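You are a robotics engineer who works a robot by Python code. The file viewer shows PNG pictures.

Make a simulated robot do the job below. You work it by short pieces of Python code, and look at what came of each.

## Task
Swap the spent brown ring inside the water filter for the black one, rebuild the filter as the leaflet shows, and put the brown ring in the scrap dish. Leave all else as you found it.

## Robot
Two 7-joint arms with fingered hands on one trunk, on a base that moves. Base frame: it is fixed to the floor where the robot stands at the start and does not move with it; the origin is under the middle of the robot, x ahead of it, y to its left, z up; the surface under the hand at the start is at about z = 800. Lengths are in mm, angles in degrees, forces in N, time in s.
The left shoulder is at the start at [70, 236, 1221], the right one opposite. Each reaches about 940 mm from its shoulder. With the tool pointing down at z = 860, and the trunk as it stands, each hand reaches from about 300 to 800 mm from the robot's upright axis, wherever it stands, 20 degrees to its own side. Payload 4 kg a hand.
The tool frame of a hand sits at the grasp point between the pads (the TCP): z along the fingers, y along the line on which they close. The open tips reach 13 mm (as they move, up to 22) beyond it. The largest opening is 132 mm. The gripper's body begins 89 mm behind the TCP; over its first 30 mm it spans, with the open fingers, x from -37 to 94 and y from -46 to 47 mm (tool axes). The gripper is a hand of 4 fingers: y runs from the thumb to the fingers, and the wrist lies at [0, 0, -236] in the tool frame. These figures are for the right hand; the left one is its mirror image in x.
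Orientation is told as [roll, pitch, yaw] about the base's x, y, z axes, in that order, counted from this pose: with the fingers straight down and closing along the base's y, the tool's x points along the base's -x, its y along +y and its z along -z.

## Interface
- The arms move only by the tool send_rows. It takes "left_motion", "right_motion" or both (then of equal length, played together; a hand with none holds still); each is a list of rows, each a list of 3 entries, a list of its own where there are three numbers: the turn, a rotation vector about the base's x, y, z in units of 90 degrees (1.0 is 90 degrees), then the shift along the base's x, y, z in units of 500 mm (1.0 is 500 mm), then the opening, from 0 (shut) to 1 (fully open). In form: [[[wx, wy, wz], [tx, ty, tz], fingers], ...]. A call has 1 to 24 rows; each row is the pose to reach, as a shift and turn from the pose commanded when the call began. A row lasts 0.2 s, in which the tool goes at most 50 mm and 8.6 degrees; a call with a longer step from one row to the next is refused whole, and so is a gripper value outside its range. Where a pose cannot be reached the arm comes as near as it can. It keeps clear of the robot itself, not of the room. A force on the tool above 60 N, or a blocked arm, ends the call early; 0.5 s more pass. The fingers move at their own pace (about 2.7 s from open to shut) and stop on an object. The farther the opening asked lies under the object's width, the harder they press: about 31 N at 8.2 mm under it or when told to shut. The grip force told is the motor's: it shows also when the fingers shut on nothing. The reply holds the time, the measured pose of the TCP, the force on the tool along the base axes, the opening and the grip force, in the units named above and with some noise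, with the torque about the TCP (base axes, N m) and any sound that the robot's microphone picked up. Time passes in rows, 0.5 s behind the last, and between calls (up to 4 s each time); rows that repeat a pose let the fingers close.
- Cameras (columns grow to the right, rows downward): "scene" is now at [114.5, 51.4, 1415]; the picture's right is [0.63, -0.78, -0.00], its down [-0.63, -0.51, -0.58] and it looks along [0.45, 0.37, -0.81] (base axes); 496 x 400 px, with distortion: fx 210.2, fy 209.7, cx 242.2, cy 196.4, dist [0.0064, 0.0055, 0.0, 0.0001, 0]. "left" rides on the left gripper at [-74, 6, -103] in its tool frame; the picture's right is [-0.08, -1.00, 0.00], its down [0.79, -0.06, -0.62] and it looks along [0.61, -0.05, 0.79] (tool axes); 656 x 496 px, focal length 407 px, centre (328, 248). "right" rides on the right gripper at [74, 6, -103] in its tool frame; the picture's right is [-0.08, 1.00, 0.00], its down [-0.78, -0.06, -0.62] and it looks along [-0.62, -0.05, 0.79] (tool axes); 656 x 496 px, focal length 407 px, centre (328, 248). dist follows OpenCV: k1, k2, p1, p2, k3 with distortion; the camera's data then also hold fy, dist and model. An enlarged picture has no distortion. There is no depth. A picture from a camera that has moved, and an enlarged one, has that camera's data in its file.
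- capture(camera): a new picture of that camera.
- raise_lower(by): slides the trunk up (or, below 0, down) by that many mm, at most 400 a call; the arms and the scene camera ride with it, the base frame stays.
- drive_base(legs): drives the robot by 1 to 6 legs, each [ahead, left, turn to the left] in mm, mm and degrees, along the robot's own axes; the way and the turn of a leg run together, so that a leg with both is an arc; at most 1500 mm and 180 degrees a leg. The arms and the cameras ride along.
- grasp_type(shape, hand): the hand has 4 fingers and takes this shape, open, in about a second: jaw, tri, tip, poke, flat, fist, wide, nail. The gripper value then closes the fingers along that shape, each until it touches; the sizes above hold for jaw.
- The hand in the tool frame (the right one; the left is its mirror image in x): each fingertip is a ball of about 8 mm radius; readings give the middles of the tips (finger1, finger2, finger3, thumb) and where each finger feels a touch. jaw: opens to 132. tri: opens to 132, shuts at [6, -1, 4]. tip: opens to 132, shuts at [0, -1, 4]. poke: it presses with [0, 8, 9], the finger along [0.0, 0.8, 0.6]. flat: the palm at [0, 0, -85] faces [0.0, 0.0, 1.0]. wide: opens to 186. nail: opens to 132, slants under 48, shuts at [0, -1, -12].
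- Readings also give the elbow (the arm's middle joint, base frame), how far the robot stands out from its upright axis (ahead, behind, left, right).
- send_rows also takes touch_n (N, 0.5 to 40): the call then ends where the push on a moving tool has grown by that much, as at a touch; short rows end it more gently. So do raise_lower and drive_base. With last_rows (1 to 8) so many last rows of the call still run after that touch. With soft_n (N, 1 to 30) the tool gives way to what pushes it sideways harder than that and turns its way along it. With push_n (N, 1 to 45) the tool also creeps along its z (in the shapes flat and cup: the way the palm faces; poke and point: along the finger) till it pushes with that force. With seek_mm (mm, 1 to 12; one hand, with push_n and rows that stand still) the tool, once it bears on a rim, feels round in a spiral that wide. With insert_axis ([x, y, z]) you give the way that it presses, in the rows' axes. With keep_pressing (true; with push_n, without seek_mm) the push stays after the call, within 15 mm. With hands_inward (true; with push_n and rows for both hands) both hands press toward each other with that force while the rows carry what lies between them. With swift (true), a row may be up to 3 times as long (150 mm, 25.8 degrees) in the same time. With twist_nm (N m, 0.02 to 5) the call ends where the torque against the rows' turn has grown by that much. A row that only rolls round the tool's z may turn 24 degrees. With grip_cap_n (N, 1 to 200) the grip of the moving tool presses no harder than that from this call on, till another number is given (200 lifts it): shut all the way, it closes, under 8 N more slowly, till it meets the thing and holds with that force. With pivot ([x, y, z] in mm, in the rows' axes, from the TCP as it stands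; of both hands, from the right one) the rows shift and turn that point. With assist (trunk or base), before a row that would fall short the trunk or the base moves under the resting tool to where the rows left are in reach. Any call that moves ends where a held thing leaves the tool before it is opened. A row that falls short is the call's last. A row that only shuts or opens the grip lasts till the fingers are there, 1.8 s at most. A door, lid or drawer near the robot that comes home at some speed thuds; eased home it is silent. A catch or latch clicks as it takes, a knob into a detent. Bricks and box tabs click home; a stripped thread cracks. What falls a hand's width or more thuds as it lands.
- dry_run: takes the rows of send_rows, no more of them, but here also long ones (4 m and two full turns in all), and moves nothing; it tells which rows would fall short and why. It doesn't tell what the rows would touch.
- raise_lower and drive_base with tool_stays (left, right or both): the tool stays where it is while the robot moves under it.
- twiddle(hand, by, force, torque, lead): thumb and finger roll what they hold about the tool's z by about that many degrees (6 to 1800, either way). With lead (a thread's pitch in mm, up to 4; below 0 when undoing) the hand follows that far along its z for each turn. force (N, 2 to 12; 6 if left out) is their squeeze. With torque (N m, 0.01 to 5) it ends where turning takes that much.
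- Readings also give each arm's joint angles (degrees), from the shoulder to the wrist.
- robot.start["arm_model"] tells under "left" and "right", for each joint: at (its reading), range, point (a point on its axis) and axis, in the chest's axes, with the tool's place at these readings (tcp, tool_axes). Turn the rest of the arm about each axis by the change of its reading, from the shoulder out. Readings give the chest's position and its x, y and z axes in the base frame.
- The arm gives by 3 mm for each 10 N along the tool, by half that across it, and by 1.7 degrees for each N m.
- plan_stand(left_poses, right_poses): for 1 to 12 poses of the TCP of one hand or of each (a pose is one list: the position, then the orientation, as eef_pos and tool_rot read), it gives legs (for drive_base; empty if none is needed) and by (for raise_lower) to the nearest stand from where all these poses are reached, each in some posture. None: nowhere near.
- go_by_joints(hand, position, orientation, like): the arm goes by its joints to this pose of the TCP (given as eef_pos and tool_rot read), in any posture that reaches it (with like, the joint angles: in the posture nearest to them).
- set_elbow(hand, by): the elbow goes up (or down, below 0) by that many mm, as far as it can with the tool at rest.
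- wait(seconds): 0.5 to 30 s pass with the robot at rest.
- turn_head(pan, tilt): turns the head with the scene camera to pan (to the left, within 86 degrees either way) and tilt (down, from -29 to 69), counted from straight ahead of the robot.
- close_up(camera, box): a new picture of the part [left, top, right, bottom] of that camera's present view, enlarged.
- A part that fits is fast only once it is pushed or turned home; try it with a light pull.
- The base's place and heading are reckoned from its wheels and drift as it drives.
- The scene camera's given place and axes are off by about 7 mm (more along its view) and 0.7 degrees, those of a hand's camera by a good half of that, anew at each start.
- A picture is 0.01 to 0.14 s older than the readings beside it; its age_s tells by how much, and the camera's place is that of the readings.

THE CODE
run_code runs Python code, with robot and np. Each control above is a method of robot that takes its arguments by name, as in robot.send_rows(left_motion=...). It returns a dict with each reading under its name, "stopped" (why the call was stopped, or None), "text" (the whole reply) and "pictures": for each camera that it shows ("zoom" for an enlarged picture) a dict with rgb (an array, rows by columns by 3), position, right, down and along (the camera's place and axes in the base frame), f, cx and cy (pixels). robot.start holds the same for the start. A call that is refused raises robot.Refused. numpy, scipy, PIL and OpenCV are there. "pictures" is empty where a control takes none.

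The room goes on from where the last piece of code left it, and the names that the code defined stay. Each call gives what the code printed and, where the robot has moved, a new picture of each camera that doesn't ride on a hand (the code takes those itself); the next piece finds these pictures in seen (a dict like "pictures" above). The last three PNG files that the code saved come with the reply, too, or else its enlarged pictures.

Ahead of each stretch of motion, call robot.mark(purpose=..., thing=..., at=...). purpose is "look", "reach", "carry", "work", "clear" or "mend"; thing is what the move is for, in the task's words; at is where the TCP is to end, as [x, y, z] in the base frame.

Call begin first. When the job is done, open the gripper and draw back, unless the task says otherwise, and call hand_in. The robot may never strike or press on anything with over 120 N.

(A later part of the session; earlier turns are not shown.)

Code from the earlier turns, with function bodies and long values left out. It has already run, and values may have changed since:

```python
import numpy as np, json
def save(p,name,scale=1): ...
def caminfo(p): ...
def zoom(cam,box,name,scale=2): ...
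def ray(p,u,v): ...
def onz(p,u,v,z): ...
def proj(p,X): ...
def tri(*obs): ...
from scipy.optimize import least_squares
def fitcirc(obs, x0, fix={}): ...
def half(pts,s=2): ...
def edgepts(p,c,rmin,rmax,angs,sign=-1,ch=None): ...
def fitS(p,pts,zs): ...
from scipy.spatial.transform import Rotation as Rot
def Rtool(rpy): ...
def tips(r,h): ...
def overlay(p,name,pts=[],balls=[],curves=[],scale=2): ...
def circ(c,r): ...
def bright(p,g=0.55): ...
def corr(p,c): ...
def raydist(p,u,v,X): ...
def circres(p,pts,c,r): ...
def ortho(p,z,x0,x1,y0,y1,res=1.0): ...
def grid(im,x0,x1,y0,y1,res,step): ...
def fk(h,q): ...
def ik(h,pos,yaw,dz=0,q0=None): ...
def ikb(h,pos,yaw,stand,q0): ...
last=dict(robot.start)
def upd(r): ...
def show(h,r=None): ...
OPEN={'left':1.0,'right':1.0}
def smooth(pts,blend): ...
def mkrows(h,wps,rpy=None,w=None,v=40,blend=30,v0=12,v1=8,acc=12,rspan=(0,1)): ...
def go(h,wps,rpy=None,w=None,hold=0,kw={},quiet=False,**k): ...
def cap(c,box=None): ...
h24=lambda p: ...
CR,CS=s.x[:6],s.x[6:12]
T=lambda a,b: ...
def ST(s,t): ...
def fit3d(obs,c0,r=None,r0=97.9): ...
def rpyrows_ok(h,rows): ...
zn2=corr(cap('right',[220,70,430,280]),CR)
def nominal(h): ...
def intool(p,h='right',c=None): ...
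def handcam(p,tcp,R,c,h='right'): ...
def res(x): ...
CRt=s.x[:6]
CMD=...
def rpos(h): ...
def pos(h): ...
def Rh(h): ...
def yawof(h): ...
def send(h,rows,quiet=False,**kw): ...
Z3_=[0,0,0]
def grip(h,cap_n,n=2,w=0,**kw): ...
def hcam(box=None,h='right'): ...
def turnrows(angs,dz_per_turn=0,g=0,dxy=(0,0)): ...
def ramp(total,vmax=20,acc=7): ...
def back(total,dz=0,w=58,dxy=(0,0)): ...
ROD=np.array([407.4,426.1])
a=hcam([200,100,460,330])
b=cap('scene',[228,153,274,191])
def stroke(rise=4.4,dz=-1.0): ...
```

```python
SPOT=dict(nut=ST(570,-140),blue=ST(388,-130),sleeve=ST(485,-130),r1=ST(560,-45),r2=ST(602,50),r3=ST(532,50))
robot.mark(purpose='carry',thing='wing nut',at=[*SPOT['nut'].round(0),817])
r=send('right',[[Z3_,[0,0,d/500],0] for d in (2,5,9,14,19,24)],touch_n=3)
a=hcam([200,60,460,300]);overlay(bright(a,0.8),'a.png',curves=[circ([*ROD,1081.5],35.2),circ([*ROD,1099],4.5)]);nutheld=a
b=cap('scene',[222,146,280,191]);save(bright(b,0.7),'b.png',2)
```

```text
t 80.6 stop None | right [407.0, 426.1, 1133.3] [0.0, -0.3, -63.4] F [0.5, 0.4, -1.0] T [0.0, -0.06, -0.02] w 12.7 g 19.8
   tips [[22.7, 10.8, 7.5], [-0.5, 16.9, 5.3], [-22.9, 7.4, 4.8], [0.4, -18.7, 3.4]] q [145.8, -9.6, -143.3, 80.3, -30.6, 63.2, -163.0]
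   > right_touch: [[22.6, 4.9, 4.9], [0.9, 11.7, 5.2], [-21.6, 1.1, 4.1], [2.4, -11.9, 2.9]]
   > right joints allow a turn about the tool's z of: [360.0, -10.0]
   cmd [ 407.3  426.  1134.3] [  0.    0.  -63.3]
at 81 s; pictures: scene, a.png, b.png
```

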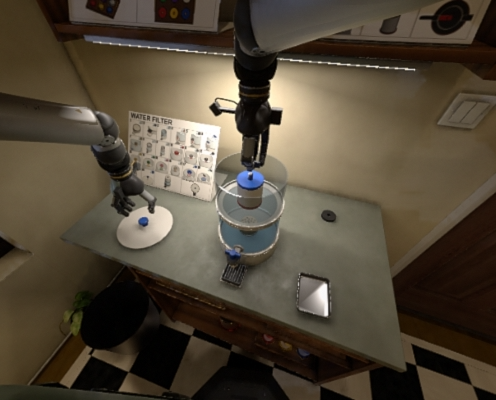

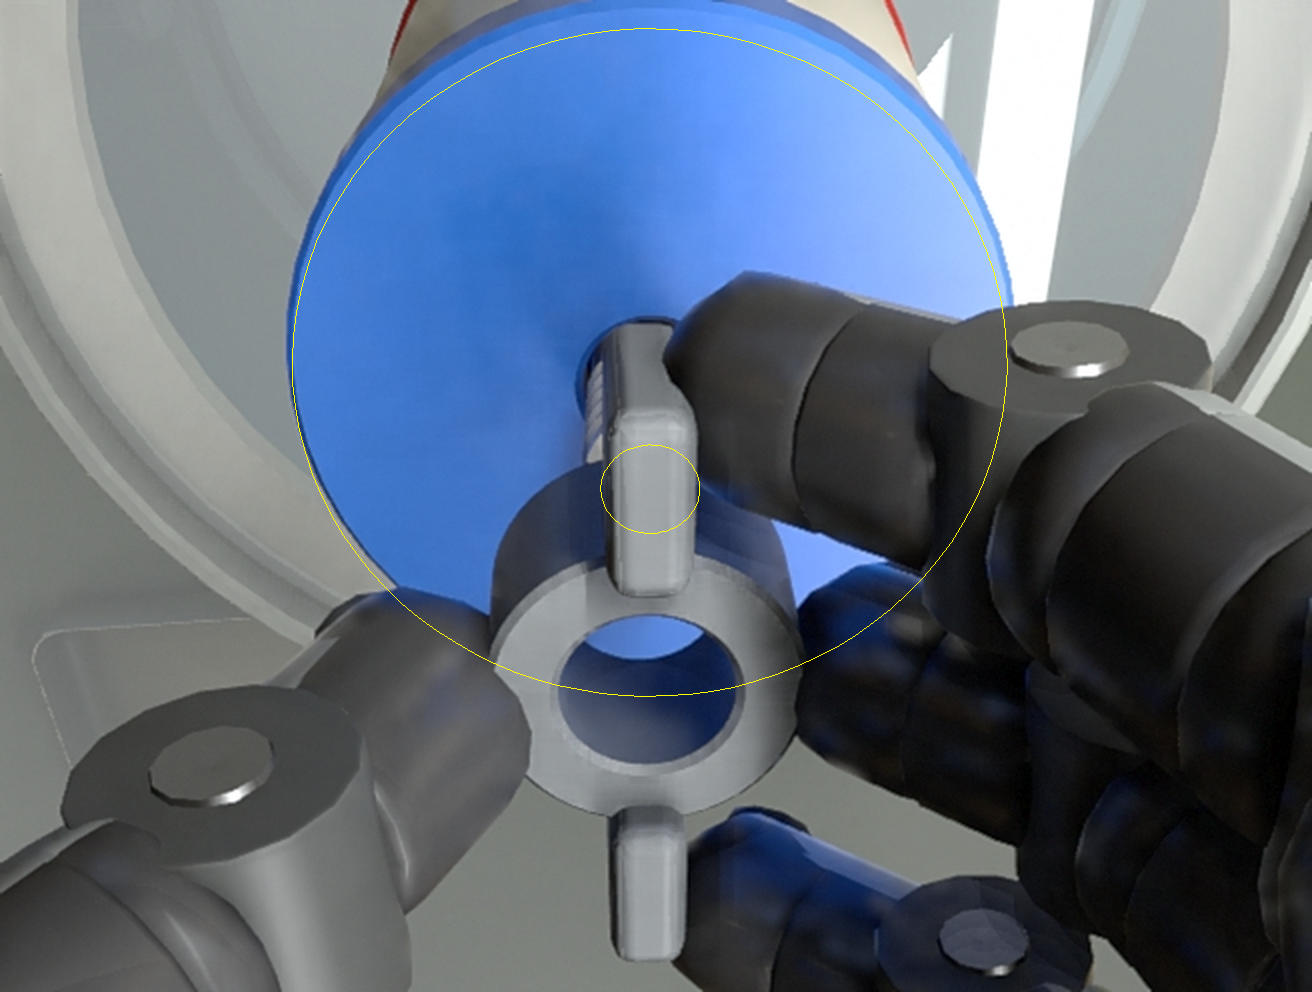

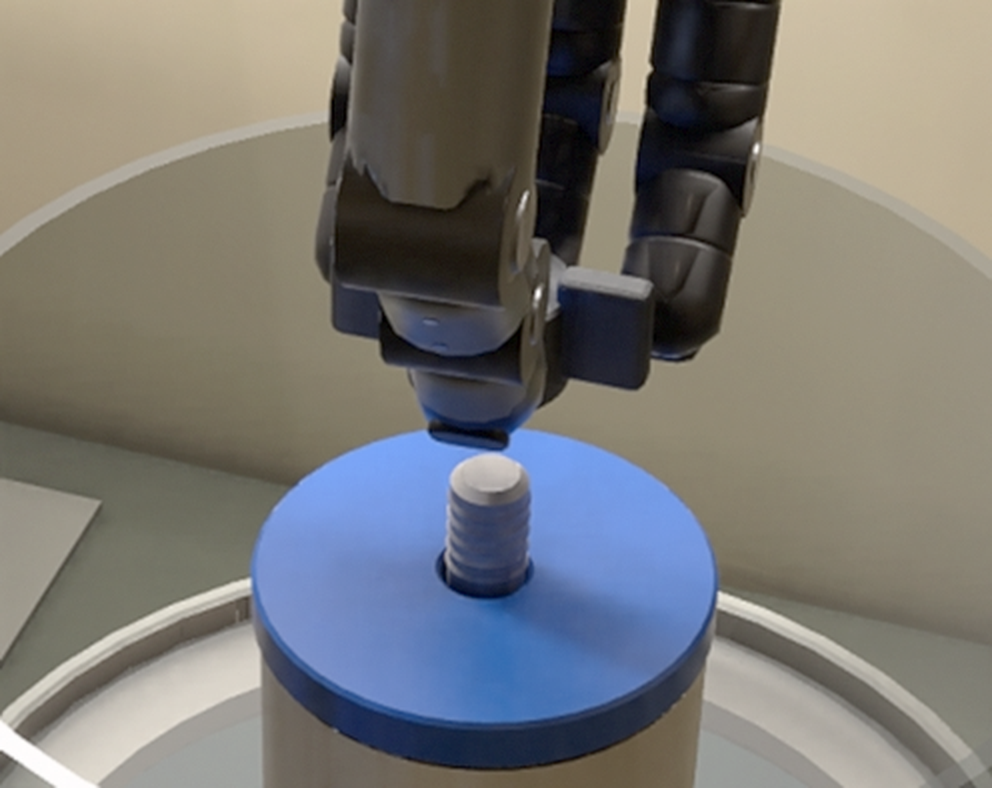

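```python
def handpts(w):
    P=[]
    for x in(-33,0,33):
        P+=[(x,w/2+18,8),(x,w/2+8,15),(x,w/2+30,-15),(x,w/2*0.6+52,-48),(x,47,-89)]
    for x in(-14,14): P+=[(x,-w/2-20,8),(x,-w/2-8,15),(x,-w/2-28,-15),(x,-w/2*0.6-52,-48),(x,-47,-89)]
    for zz in(-89,-125,-170): P+=[(x,y,zz) for x in(-45,96) for y in(-25,25)]+[(x,y,zz) for x in(-45,45) for y in(-50,50)]
    for zz in(-170,-210): P+=[(-100,-20,zz),(-100,20,zz)]
    for zz in(-200,-236,-290): P+=[(55*np.cos(t),55*np.sin(t),zz) for t in np.linspace(0,6.28,9)[:-1]]
    return np.array(P,float)
def clear(h,rows,w=None,held=None):
    p0,Ra=CMD[h];worst={'tank':(1e9,),'shelf':(1e9,),'wall':(1e9,)}
    Ps=np.array([[0,0,0]]+[q[1] for q in rows])*500;Ws=np.array([[0,0,0]]+[q[0] for q in rows])*90;I=np.arange(len(Ps))
    H=handpts(w if w else max(OPEN[h]*132,rows[-1][2]*132,last[h+'_gripper_width']))
    if held: H=np.r_[H,[(held[0]*np.cos(t),held[0]*np.sin(t),held[1]) for t in np.linspace(0,6.28,17)]]
    for t in np.linspace(0,len(rows),len(rows)*4+1):
        p=p0+[np.interp(t,I,Ps[:,k]) for k in range(3)];R=Rot.from_rotvec([np.interp(t,I,Ws[:,k]) for k in range(3)],degrees=True).as_matrix()@Ra
        X=p+H@R.T;rr=np.linalg.norm(X[:,:2]-ROD,axis=1);s_=X[:,:2]@[.934,.358]
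        dr=np.maximum(np.maximum(90-rr,rr-np.where(X[:,2]>1015,95,103)),0);d=np.hypot(dr,np.maximum(X[:,2]-1104,0)).min()
        for k,v in(('tank',d),('shelf',np.hypot(np.maximum(665-s_,0),np.maximum(1325-X[:,2],0)).min()),('wall',(878-s_).min())):
            if v<worst[k][0]: worst[k]=(round(float(v)),round(float(t),1))
    return worst
def carry(wps,yaw=None,w=None,held=None,h='right',minclear=10,kw={},hold=0,quiet=False,**k):
    k={**dict(v=46,blend=60,v0=12,v1=10,acc=14),**k}
    rows=mkrows(h,wps,None if yaw is None else ([0,0,yaw] if np.ndim(yaw)==0 else yaw),w,**k);rows+=[rows[-1]]*hold
    c=clear(h,rows,held=held);t=robot.dry_run(**{h+'_motion':rows})['text'].split('\n')[0];print(len(rows),c,t)
    assert min(v[0] for v in c.values())>=minclear and t.startswith('every'),'not sent'
    return send(h,rows,quiet,**kw)
def touchdown(zmin,n=2.5,h='right',step=3,**kw):
    p=pos(h);L=p[2]-zmin;k=int(np.ceil(L/step))
    return send(h,[[Z3_,[0,0,-L*(i+1)/k/500],OPEN[h]] for i in range(k)],touch_n=n,**kw)
S=SPOT['nut']
carry([(*ST(540,40),1142),(*S,960),(*S,826)],yaw=-159,held=(25,16),blend=80)
touchdown(811)
a=hcam([160,60,500,330]);save(bright(a,0.8),'a.png',1.5)
```

```text
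16 {'tank': (17, 2.8), 'shelf': (52, 9.5), 'wall': (209, 13.2)} every row is in reach
t 84.8 stop None | right [580.9, 72.5, 825.9] [-0.2, -0.1, -158.8] F [0.4, 0.2, 0.0] T [-0.02, 0.0, 0.02] w 13.4 g 14.2
   tips [[23.3, 9.3, 5.1], [-0.5, 16.9, 5.3], [-22.9, 7.4, 4.8], [0.1, -19.2, 3.4]] q [105.1, 56.2, -126.4, 101.9, -64.9, 3.3, -121.6]
   > right_touch: [[22.7, 3.4, 4.8], [1.8, 11.4, 4.9], [-21.2, 0.8, 4.4], [2.6, -11.8, 2.7]]
   > right joints allow a turn about the tool's z of: [300.0, -50.0]
   cmd [582.5  73.3 826. ] [   0.    0. -159.]
t 86.3 stop stopped in row 5 (right hand): the force on the tool changed by as much as was asked; the commanded pose now lies on the row's line, as far along as the tool got | right [582.2, 73.6, 817.2] [-0.2, -0.1, -158.8] F [0.8, 1.2, 0.6] T [0.0, -0.05, 0.0] w 12.6 g 16.8
   tips [[23.3, 9.3, 5.1], [-0.5, 16.9, 5.3], [-22.9, 7.4, 4.8], [0.4, -18.2, 4.2]] q [103.3, 55.7, -126.2, 100.9, -63.8, 2.7, -122.0]
   > right_touch: [[22.8, 4.4, 5.0], [1.8, 11.1, 4.7], [-20.6, 1.2, 5.2], [2.2, -11.5, 4.0]]
   > right joints allow a turn about the tool's z of: [300.0, -50.0]
   > stopped in row 5 (right hand): the force on the tool changed by as much as was asked; the commanded pose now lies on the row's line, as far along as the tool got
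   cmd [582.5  73.3 817.2] [   0.    0. -159.]
at 86 s; pictures: scene, a.png
```

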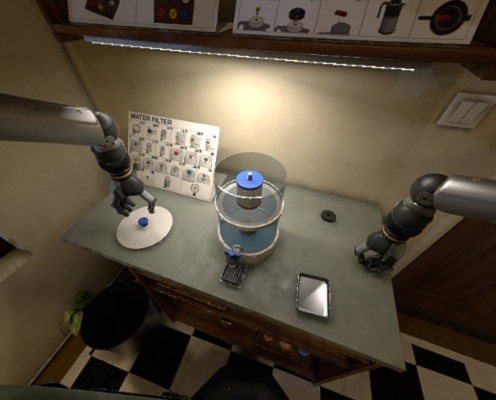

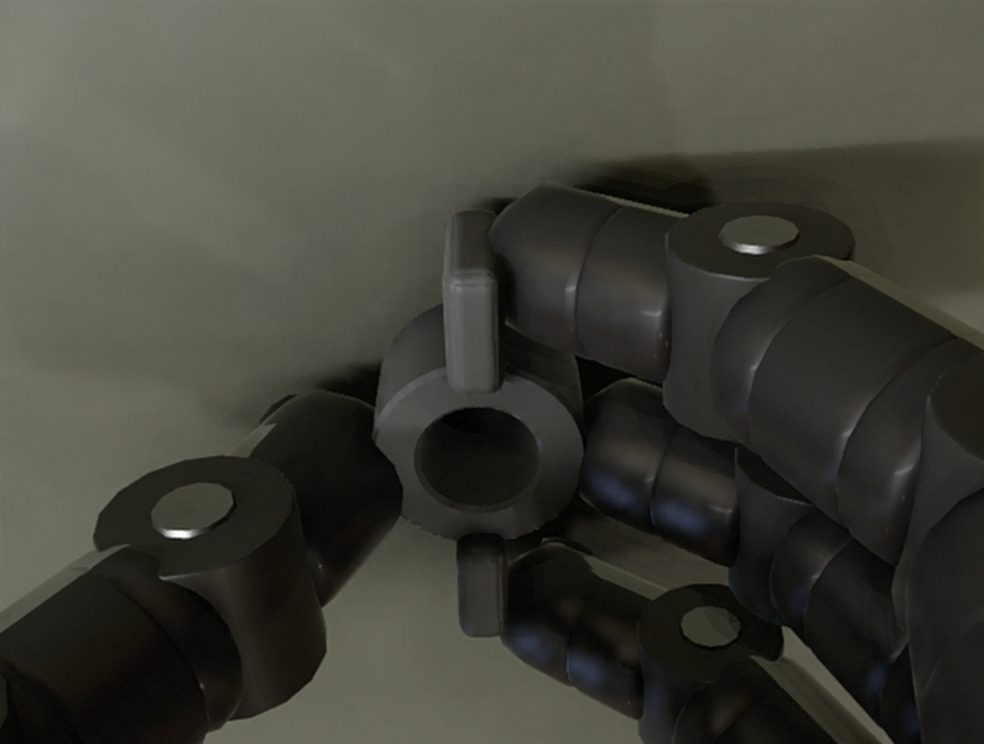

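```python
NUT=pos('right').copy();YAW=-159
def release(w,n=3,h='right'): return [[Z3_,Z3_,w/132]]*n
def relgo(wrel,n,wps,w,yaw=None,h='right',minclear=10,hold=0,wdelay=2,**k):
    k={**dict(v=46,blend=60,v0=12,v1=10,acc=14),**k}
    mv=mkrows(h,wps,None if yaw is None else [0,0,yaw],w,**k)
    for q in mv[:wdelay]: q[2]=wrel/132
    rows=release(wrel,n)+mv+[mv[-1]]*hold
    c=clear(h,rows,w=max(w,wrel));t=robot.dry_run(**{h+'_motion':rows})['text'].split('\n')[0];print(len(rows),c,t)
    assert min(v[0] for v in c.values())>=minclear and t.startswith('every'),'not sent'
    return send(h,rows)
robot.mark(purpose='reach',thing='sleeve with blue disc',at=[407,427,1066])
ROD=np.array([406.9,426.6])
relgo(44,3,[(*SPOT['nut'],930),(*ST(540,40),1150),(*ROD,1150),(*ROD,1122)],w=88,blend=70)
a=hcam([190,40,470,280]);overlay(bright(a,0.8),'a.png',curves=[circ([*ROD,1081.5],35.2),circ([*ROD,1099],4.5)]);zb3=a
b=cap('scene',[222,146,280,191]);save(bright(b,0.7),'b.png',2)
```

```text
19 {'tank': (22, 19.0), 'shelf': (31, 13.2), 'wall': (212, 5.5)} every row is in reach
t 92.2 stop None | right [406.3, 425.9, 1119.9] [-0.1, -0.1, -158.8] F [-0.6, -0.3, 0.0] T [-0.05, 0.03, 0.02] w 85.5 g 0.1
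   tips [[22.6, 51.8, 6.8], [-0.7, 52.4, 5.4], [-22.8, 51.6, 4.4], [0.6, -53.2, 4.8]] q [132.9, -4.0, -122.3, 72.6, -70.5, 50.9, -92.5]
   > right joints allow a turn about the tool's z of: [270.0, -110.0]
   cmd [ 406.9  426.6 1122. ] [   0.    0. -159.]
at 92 s; pictures: scene, a.png, b.png
```

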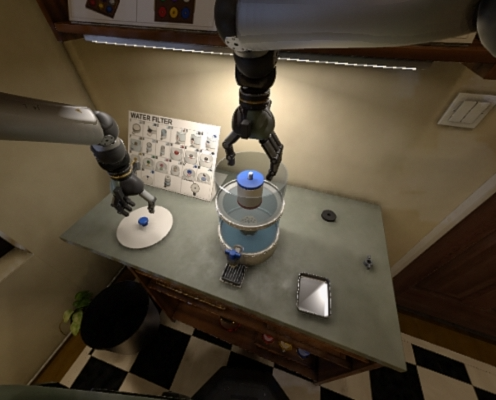

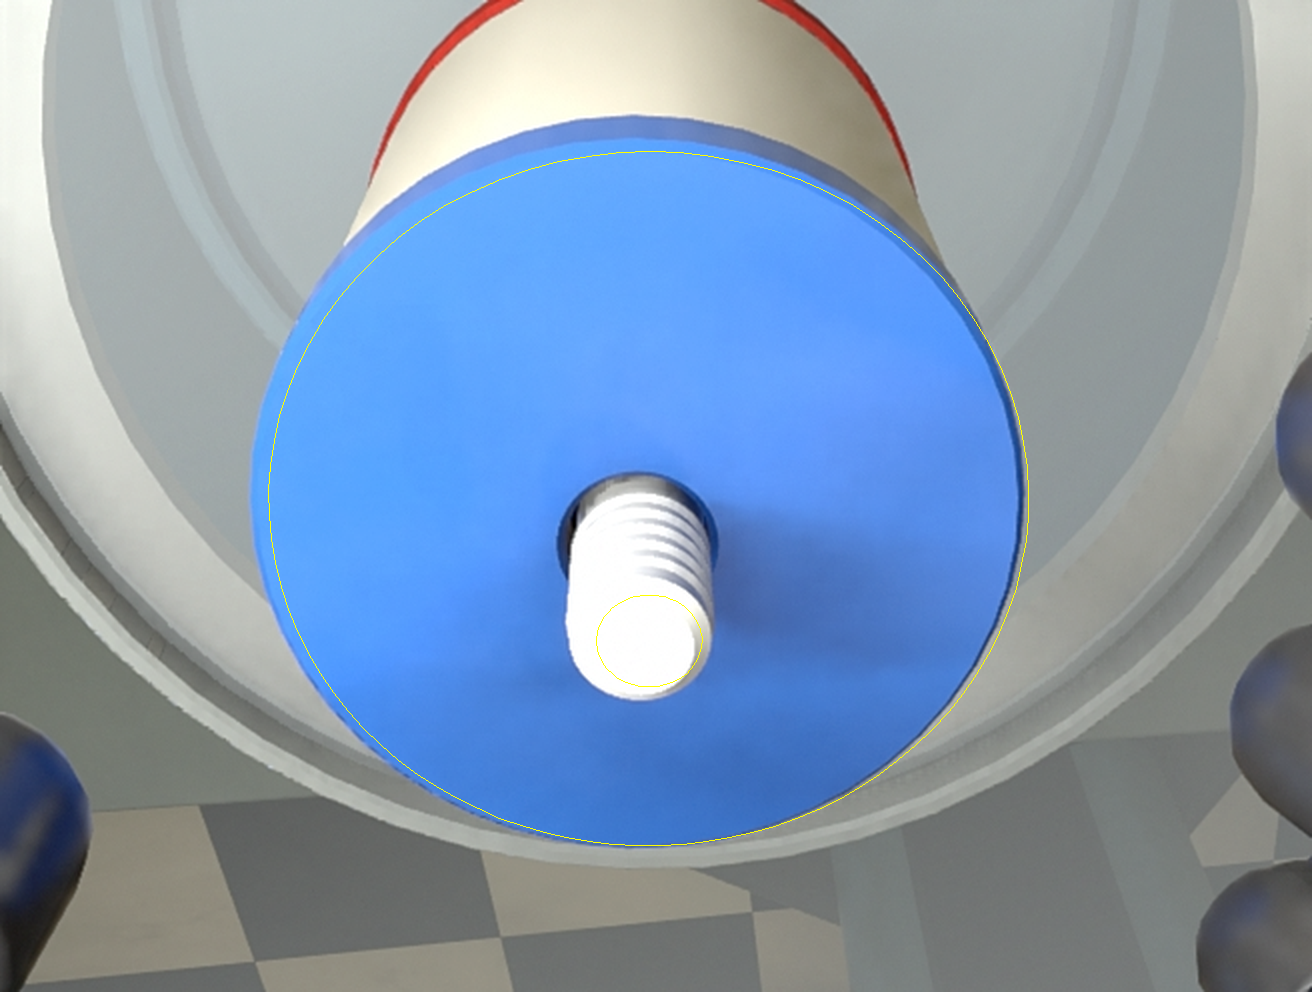

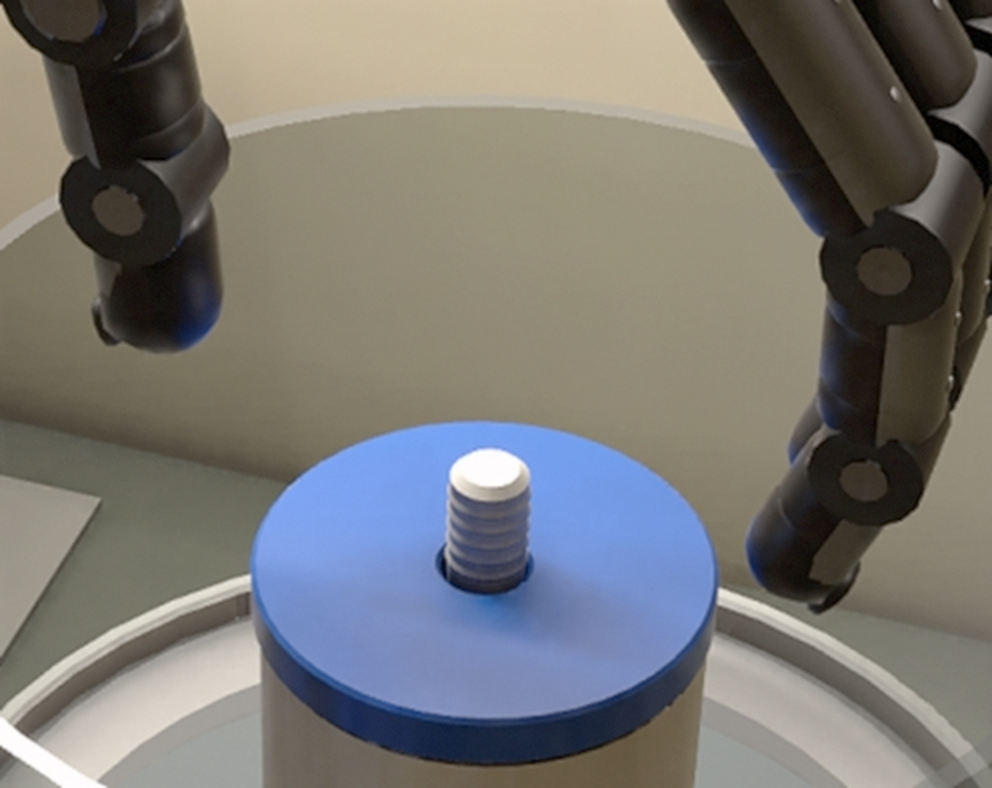

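```python
from scipy.ndimage import map_coordinates,gaussian_filter
def edges(p,c,r,dr,angs,sig=1.0,mode=0):
    g=np.stack([gaussian_filter(p['rgb'][...,k].astype(float)**0.7,sig) for k in range(3)],-1);rs=np.arange(r-dr,r+dr,0.05);out=[]
    for a in np.radians(angs):
        X=np.stack([c[0]+rs*np.cos(a),c[1]+rs*np.sin(a),np.full_like(rs,c[2])],-1);uv=proj(p,X)
        if uv.min()<2 or uv[:,0].max()>g.shape[1]-3 or uv[:,1].max()>g.shape[0]-3: continue
        val=np.stack([map_coordinates(g[...,k],[uv[:,1],uv[:,0]],order=3) for k in range(3)],-1);d=np.gradient(val,axis=0)
        d=np.linalg.norm(d,axis=1) if mode==0 else d.sum(1)*mode
        i=np.argmax(d)
        if 0<i<len(rs)-1: out.append(tuple(uv[i]))
    return out
def autocirc(p,c,r,angs,free='xyr',dr=2.0,mode=0):
    a=np.r_[c,r].astype(float);idx=['xyzr'.index(k) for k in free]
    for d_ in(dr,dr*0.6,0.7):
        E=edges(p,a[:3],a[3],d_,angs,mode=mode)
        def f(q):
            b=a.copy();b[idx]=q;return circres(p,E,b[:3],b[3])
        s=least_squares(f,a[idx],loss='cauchy',f_scale=0.12);a[idx]=s.x
    return a,float(np.median(np.abs(s.fun))),E
def far(yaw,span=95,step=4): return yaw+np.arange(-span,span+1,step)   # side of a disc away from the right camera
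Zc=handcam(zn2,[406.34,427.49,1127.88],Rtool([-.2,-.15,-63]),CRt)
print(autocirc(Zc,[406.3,427.4,1081.0],35.8,far(-63,80))[:2])
print(autocirc(zb3,[*ROD,1081.0],35.8,far(-159,80))[:2])
print(autocirc(zb3,[*ROD,1081.0],35.8,far(-159,80),'xyz')[:2])
ROD=np.array([406.6,427.3])
r=carry([(*ROD,1063)],w=84,v=20,v0=8,v1=5,minclear=5)
grip('right',15,2)
a=hcam([150,100,510,400]);overlay(bright(a,0.8),'a.png',curves=[circ([*ROD,1081.5],35.2),circ([*ROD,1099],4.5)]);slv0=a;SLV0=pos('right')
b=cap('scene',[215,150,290,210]);save(bright(b,0.7),'b.png',2)
```

```text
(array([ 406.24402985,  427.5971828 , 1081.        ,   35.55144361]), 0.048010494286796046)
(array([ 406.6413166 ,  427.65167193, 1081.        ,   35.83775513]), 0.04523504534287781)
(array([ 406.71845917,  427.67347719, 1081.15408944,   35.8       ]), 0.04529766268296953)
5 {'tank': (9, 5.0), 'shelf': (49, 0.0), 'wall': (249, 0.0)} every row is in reach
t 93.7 stop None | right [405.8, 427.0, 1061.4] [-0.1, -0.1, -158.8] F [-0.3, -0.2, 0.6] T [0.0, 0.0, -0.04] w 85.5 g 0.1
   tips [[23.2, 49.7, 5.3], [-0.1, 50.1, 4.6], [-23.5, 50.1, 5.0], [0.0, -52.5, 2.8]] q [126.9, -2.0, -121.0, 77.0, -67.0, 42.8, -87.8]
   > right joints allow a turn about the tool's z of: [270.0, -110.0]
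   cmd [ 406.6  427.3 1063. ] [   0.    0. -159.]
t 95.6 stop None | right [405.7, 426.5, 1061.5] [-0.1, -0.1, -158.8] F [1.0, 0.2, 0.8] T [0.01, -0.01, 0.01] w 60.9 g 14.6
   tips [[23.1, 32.5, 4.9], [0.8, 41.0, 5.4], [-23.7, 32.8, 4.5], [-0.1, -42.4, 3.9]] q [127.0, -1.9, -121.0, 77.1, -67.1, 42.8, -87.8]
   > left_mean force: [-0.25, 0.04, 0.08]
   > right_mean force: [0.18, -0.29, 0.12]
   > right_touch: [[18.9, 27.5, 5.4], [0.8, 33.6, 5.2], [-19.3, 27.3, 4.8], [-1.1, -35.4, 4.5]]
   > right joints allow a turn about the tool's z of: [270.0, -110.0]
   cmd [ 406.6  427.3 1063. ] [   0.    0. -159.]
at 96 s; pictures: scene, a.png, b.png
```

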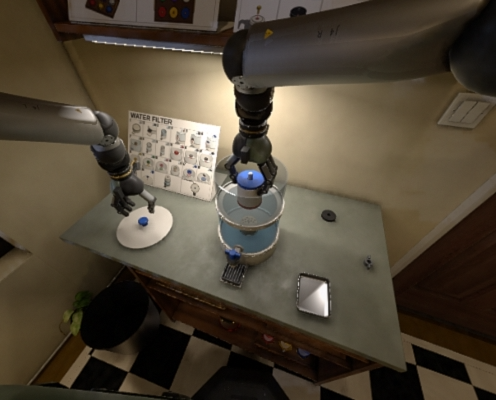

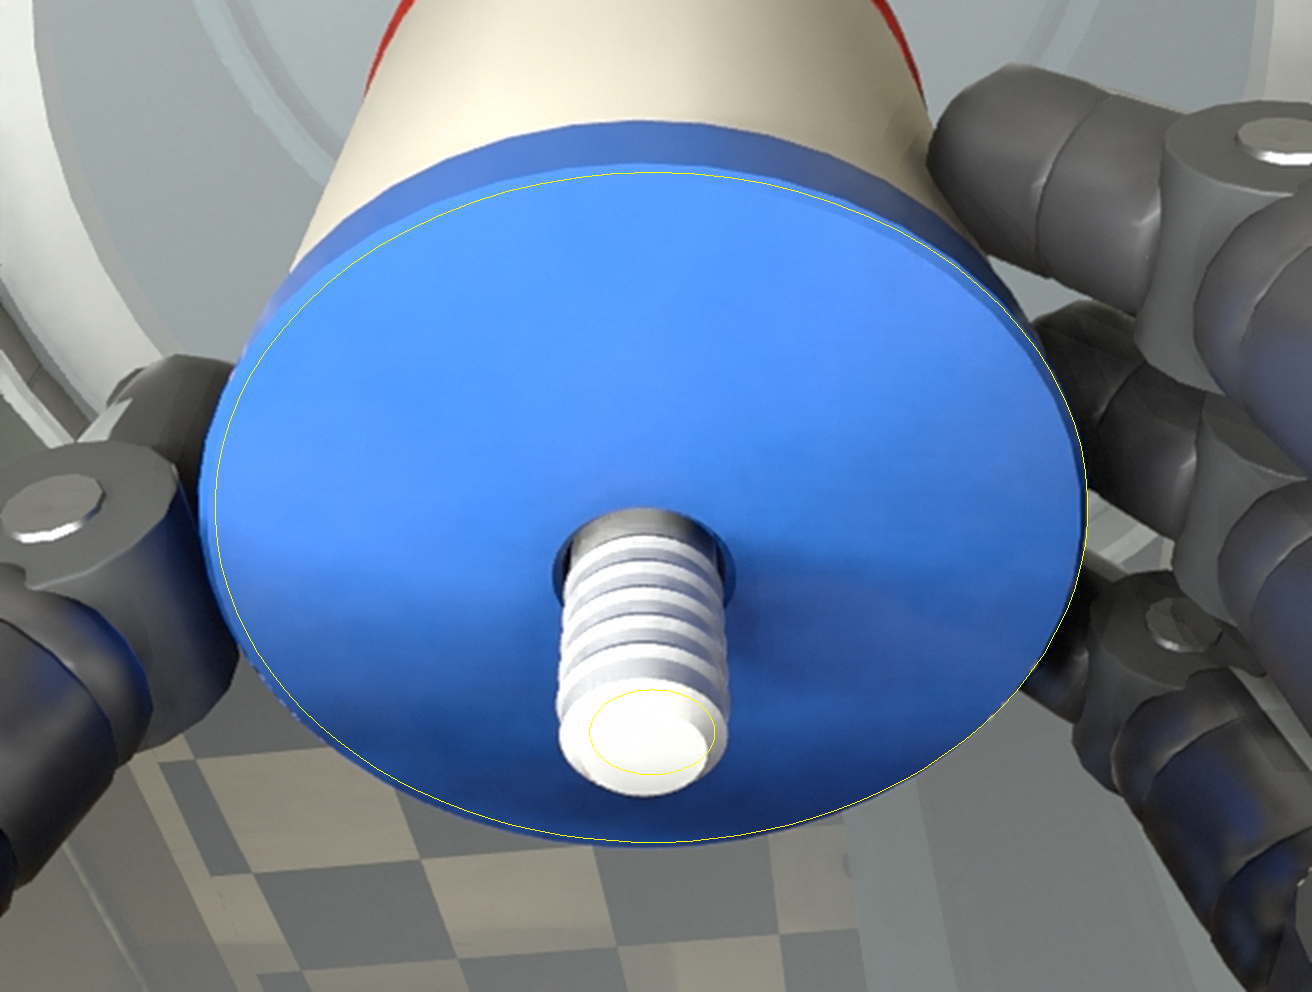

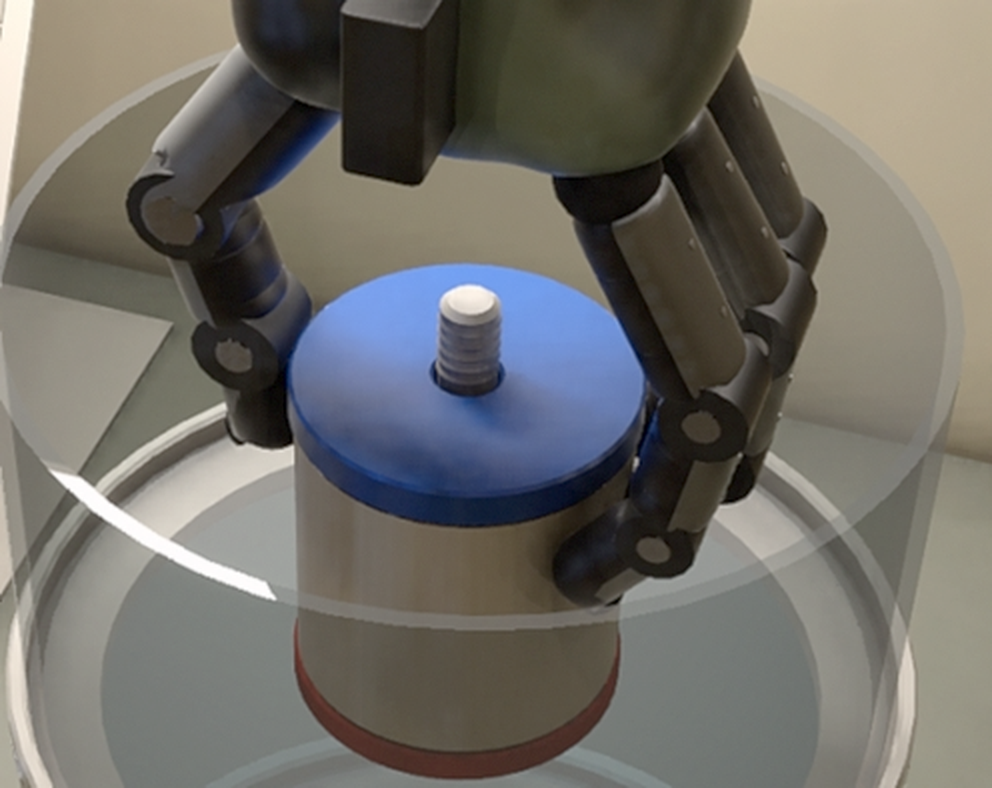

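```python
CMD['right'][0][2]-=1.3;SLV0=pos('right')
robot.mark(purpose='carry',thing='sleeve with blue disc',at=[*SPOT['sleeve'].round(0),857])
r=go('right',[SLV0+[0,0,76]],v=9,v0=3,v1=9,acc=2,kw=dict(touch_n=5))
a=hcam([150,100,510,400]);overlay(bright(a,0.8),'a.png',curves=[circ([*ROD,1081.5+76],35.2)]);slv1=a
b=cap('scene',[210,130,295,215]);save(bright(b,0.7),'b.png',2)
```

```text
t 99.2 stop None | right [407.6, 427.8, 1138.8] [-0.1, 0.0, -158.8] F [-0.9, -0.2, -2.1] T [-0.03, 0.02, 0.0] w 59.0 g 14.7
   tips [[22.9, 32.3, 5.8], [-0.3, 39.3, 5.3], [-23.4, 32.0, 5.6], [0.1, -42.2, 2.6]] q [134.6, -5.1, -123.3, 70.4, -71.7, 53.6, -94.6]
   > right_touch: [[19.2, 27.7, 4.4], [1.2, 34.6, 4.9], [-20.1, 28.1, 5.6], [-0.1, -34.8, 2.6]]
   > right joints allow a turn about the tool's z of: [270.0, -110.0]
   cmd [ 406.6  427.3 1137.7] [   0.    0. -159.]
at 99 s; pictures: scene, a.png, b.png
```

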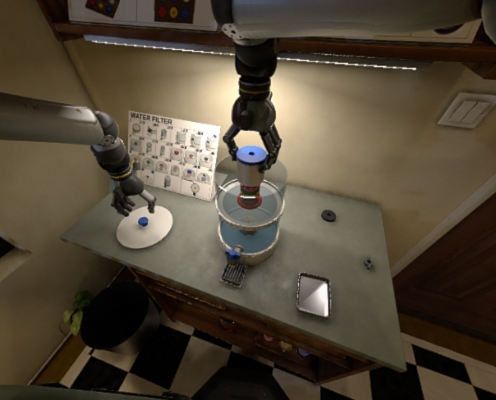

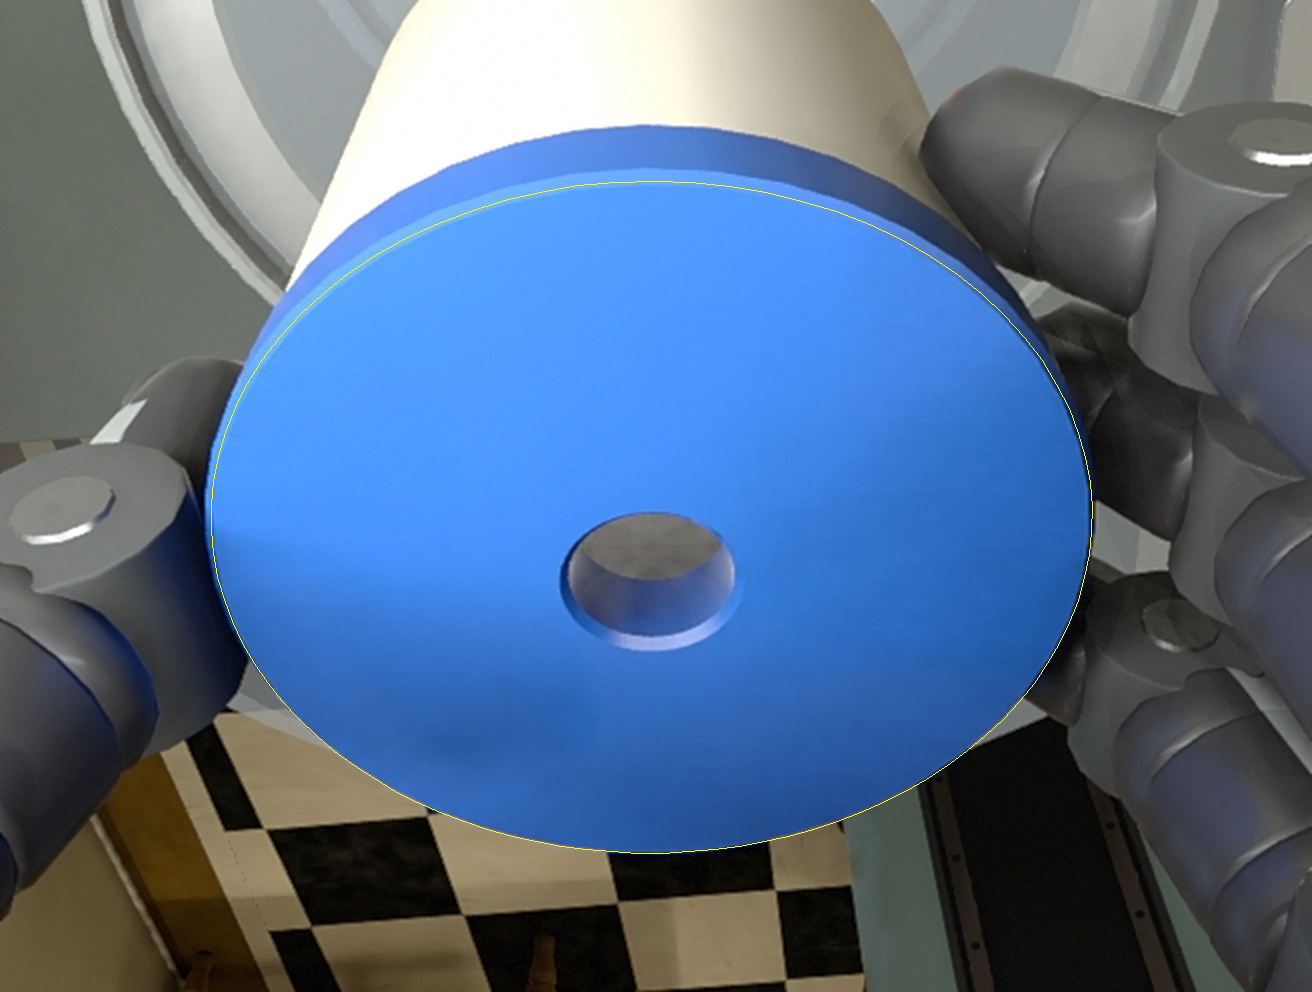

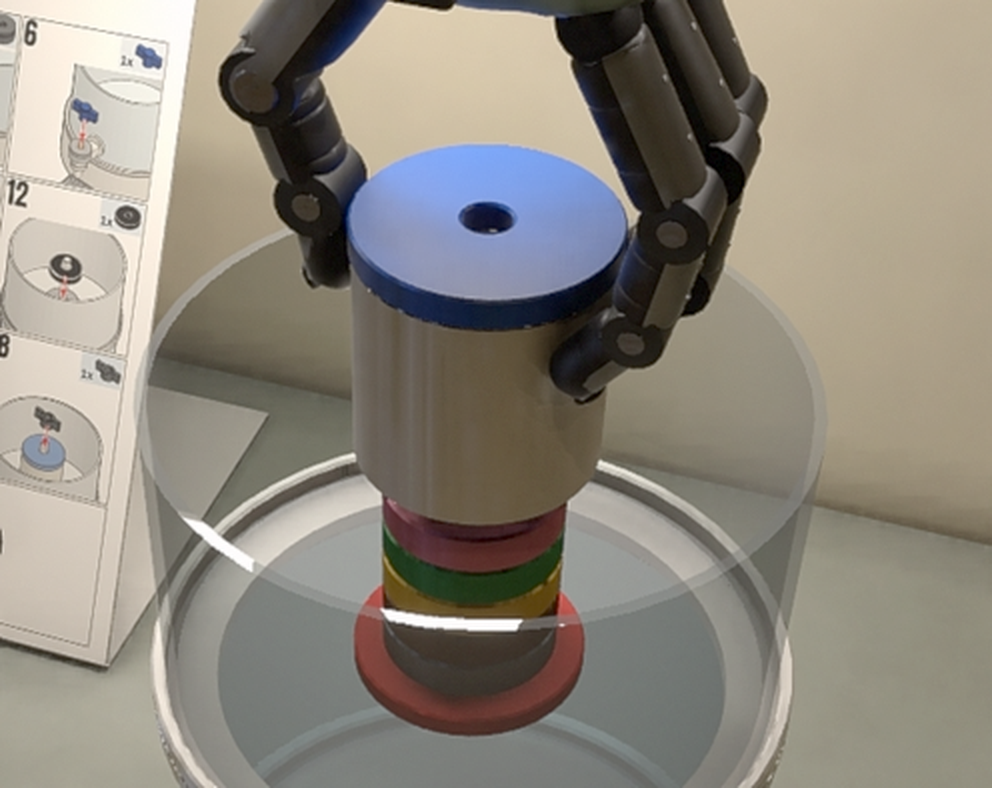

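```python
S=SPOT['sleeve']
carry([(*ROD,1180),(*ST(520,40),1180),(*S,1010),(*S,865)],held=(36,55.5),blend=[30,70,80],v=42,acc=9,v0=10,v1=8,minclear=7)
touchdown(850)
a=hcam([150,100,510,400]);save(bright(a,0.8),'a.png',1.5);slv2=a
zst=corr(cap('scene',[226,163,276,213]),CS);save(bright(zst,0.7),'b.png',2.4)
```

```text
19 {'tank': (20, 4.0), 'shelf': (36, 1.2), 'wall': (249, 0.0)} every row is in reach
t 104.0 stop None | right [498.0, 51.5, 864.3] [-0.1, -0.1, -158.8] F [-0.4, 0.0, -1.5] T [0.0, 0.03, 0.04] w 58.7 g 14.5
   tips [[22.9, 32.3, 5.8], [-0.3, 39.3, 5.3], [-23.4, 32.0, 5.6], [0.1, -42.2, 2.6]] q [115.1, 62.6, -129.9, 122.8, -69.3, 0.3, -109.1]
   > right_touch: [[19.1, 27.6, 5.2], [0.7, 33.6, 5.0], [-21.0, 27.6, 5.8], [-0.5, -34.5, 2.4]]
   > right joints allow a turn about the tool's z of: [280.0, -60.0]
   cmd [499.5  52.2 865. ] [   0.    0. -159.]
t 105.4 stop stopped in row 5 (right hand): the force on the tool changed by as much as was asked; the commanded pose now lies on the row's line, as far along as the tool got | right [497.7, 52.5, 858.8] [-0.1, -0.1, -158.8] F [0.9, 0.2, 0.0] T [-0.05, 0.0, 0.0] w 58.8 g 14.9
   tips [[22.9, 32.3, 5.8], [-0.3, 39.3, 5.3], [-23.4, 32.0, 5.6], [0.1, -42.2, 2.6]] q [113.9, 62.4, -130.0, 122.3, -68.6, -0.5, -109.4]
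   > right_touch: [[19.0, 27.5, 5.0], [0.5, 34.1, 5.4], [-20.0, 27.2, 5.6], [-1.1, -35.1, 3.3]]
   > right joints allow a turn about the tool's z of: [280.0, -60.0]
   > stopped in row 5 (right hand): the force on the tool changed by as much as was asked; the commanded pose now lies on the row's line, as far along as the tool got
   cmd [499.5  52.2 858.8] [   0.    0. -159.]
at 105 s; pictures: scene, a.png, b.png
```

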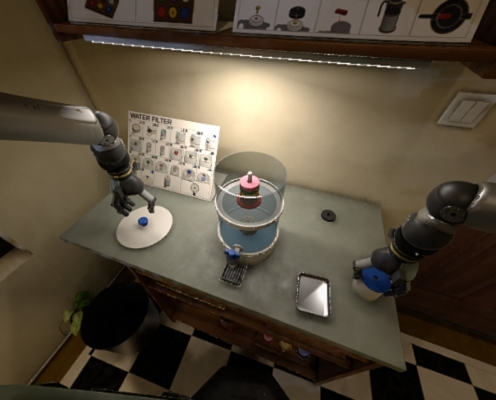

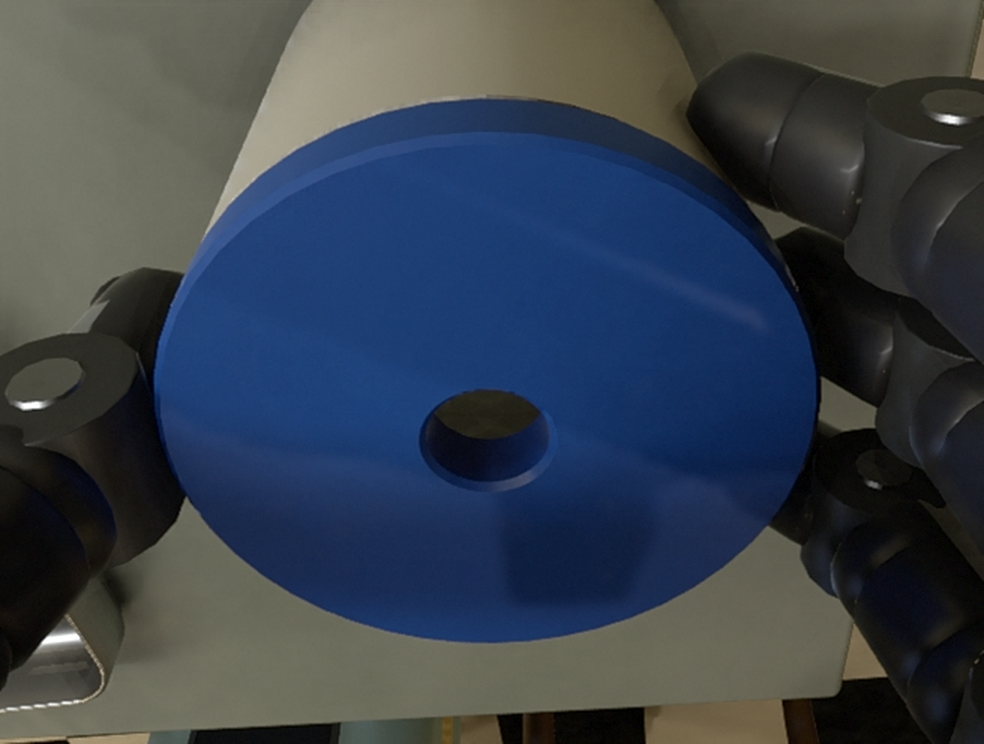

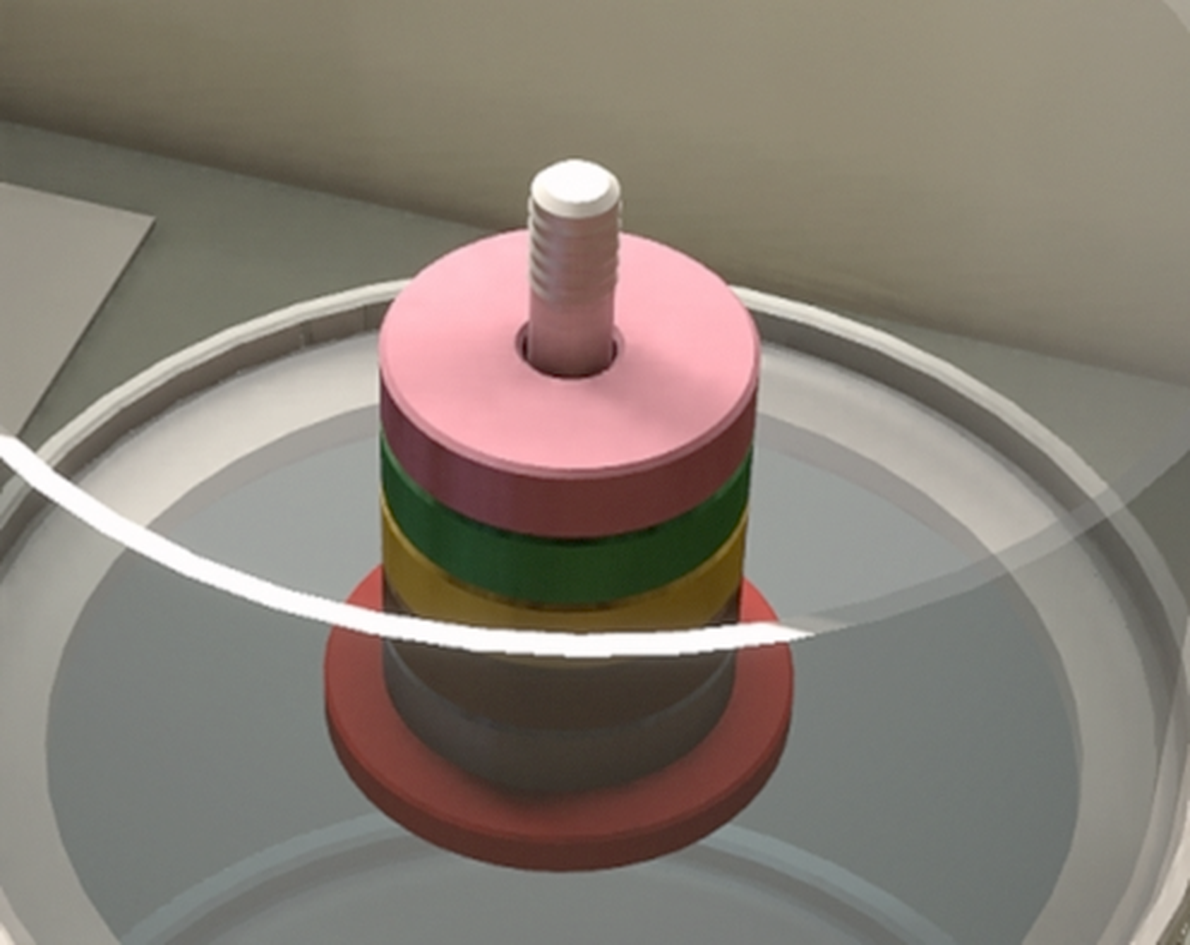

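```python
SLV=pos('right').copy()
pk=fitcirc([(zst,h24([(381,350),(758,350),(570,475),(450,445),(690,445),(480,240),(665,240)]))],[*ROD,1071,26.5],{'r':26.8});print(pk)
cxy=fitcirc([(zst,h24([(381,350),(758,350),(570,475),(450,445),(690,445),(480,240),(665,240)]))],[*ROD,1071,26.5],{'z':1070.5})[0];print(cxy)
for v in(470,540,607,668,730,792):
    o,d=ray(zst,*h24([(568,v)])[0]);ts=np.linspace(300,700,8000);X=o+np.outer(ts,d);rr=np.linalg.norm(X[:,:2]-cxy[:2],axis=1);i=np.argmax(rr<cxy[3]);print(v,X[i].round(1))
robot.mark(purpose='reach',thing='pink ring',at=[407,427,1072])
relgo(88,2,[(*SPOT['sleeve'],960),(*ST(520,40),1150),(*ROD,1150),(*ROD,1116)],w=72,blend=70,wdelay=4)
a=hcam([190,40,470,280]);overlay(bright(a,0.8),'a.png',curves=[circ([*ROD,1070.5],26.5),circ([*ROD,1100],4.5)]);zp=a
print(autocirc(zp,[*ROD,1070.5],26.7,far(-159,80))[:2])
```

```text
(array([ 405.6,  427.4, 1070. ,   26.8]), 0.2)
[ 405.2  427.1 1070.5   26.8]
470 [ 384.5  410.1 1071.1]
540 [ 384.7  409.8 1058. ]
607 [ 384.9  409.6 1045. ]
668 [ 385.1  409.4 1032.9]
730 [ 385.3  409.1 1020.1]
792 [ 385.6  408.9 1006.9]
18 {'tank': (20, 17.8), 'shelf': (39, 15.2), 'wall': (249, 17.0)} every row is in reach
t 111.3 stop None | right [406.3, 428.3, 1114.4] [-0.1, -0.1, -158.8] F [-0.5, 0.5, 0.1] T [-0.01, 0.01, 0.0] w 71.0 g 0.0
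   tips [[22.9, 44.5, 4.3], [-0.1, 42.5, 4.5], [-22.7, 42.9, 5.3], [0.4, -45.7, 3.7]] q [132.2, -3.9, -122.3, 72.9, -69.9, 50.1, -91.9]
   > right joints allow a turn about the tool's z of: [270.0, -110.0]
   cmd [ 406.6  427.3 1116. ] [   0.    0. -159.]
(array([ 406.05708463,  427.17876449, 1070.5       ,   26.74002487]), 0.08120600608116746)
at 111 s; pictures: scene, a.png
```

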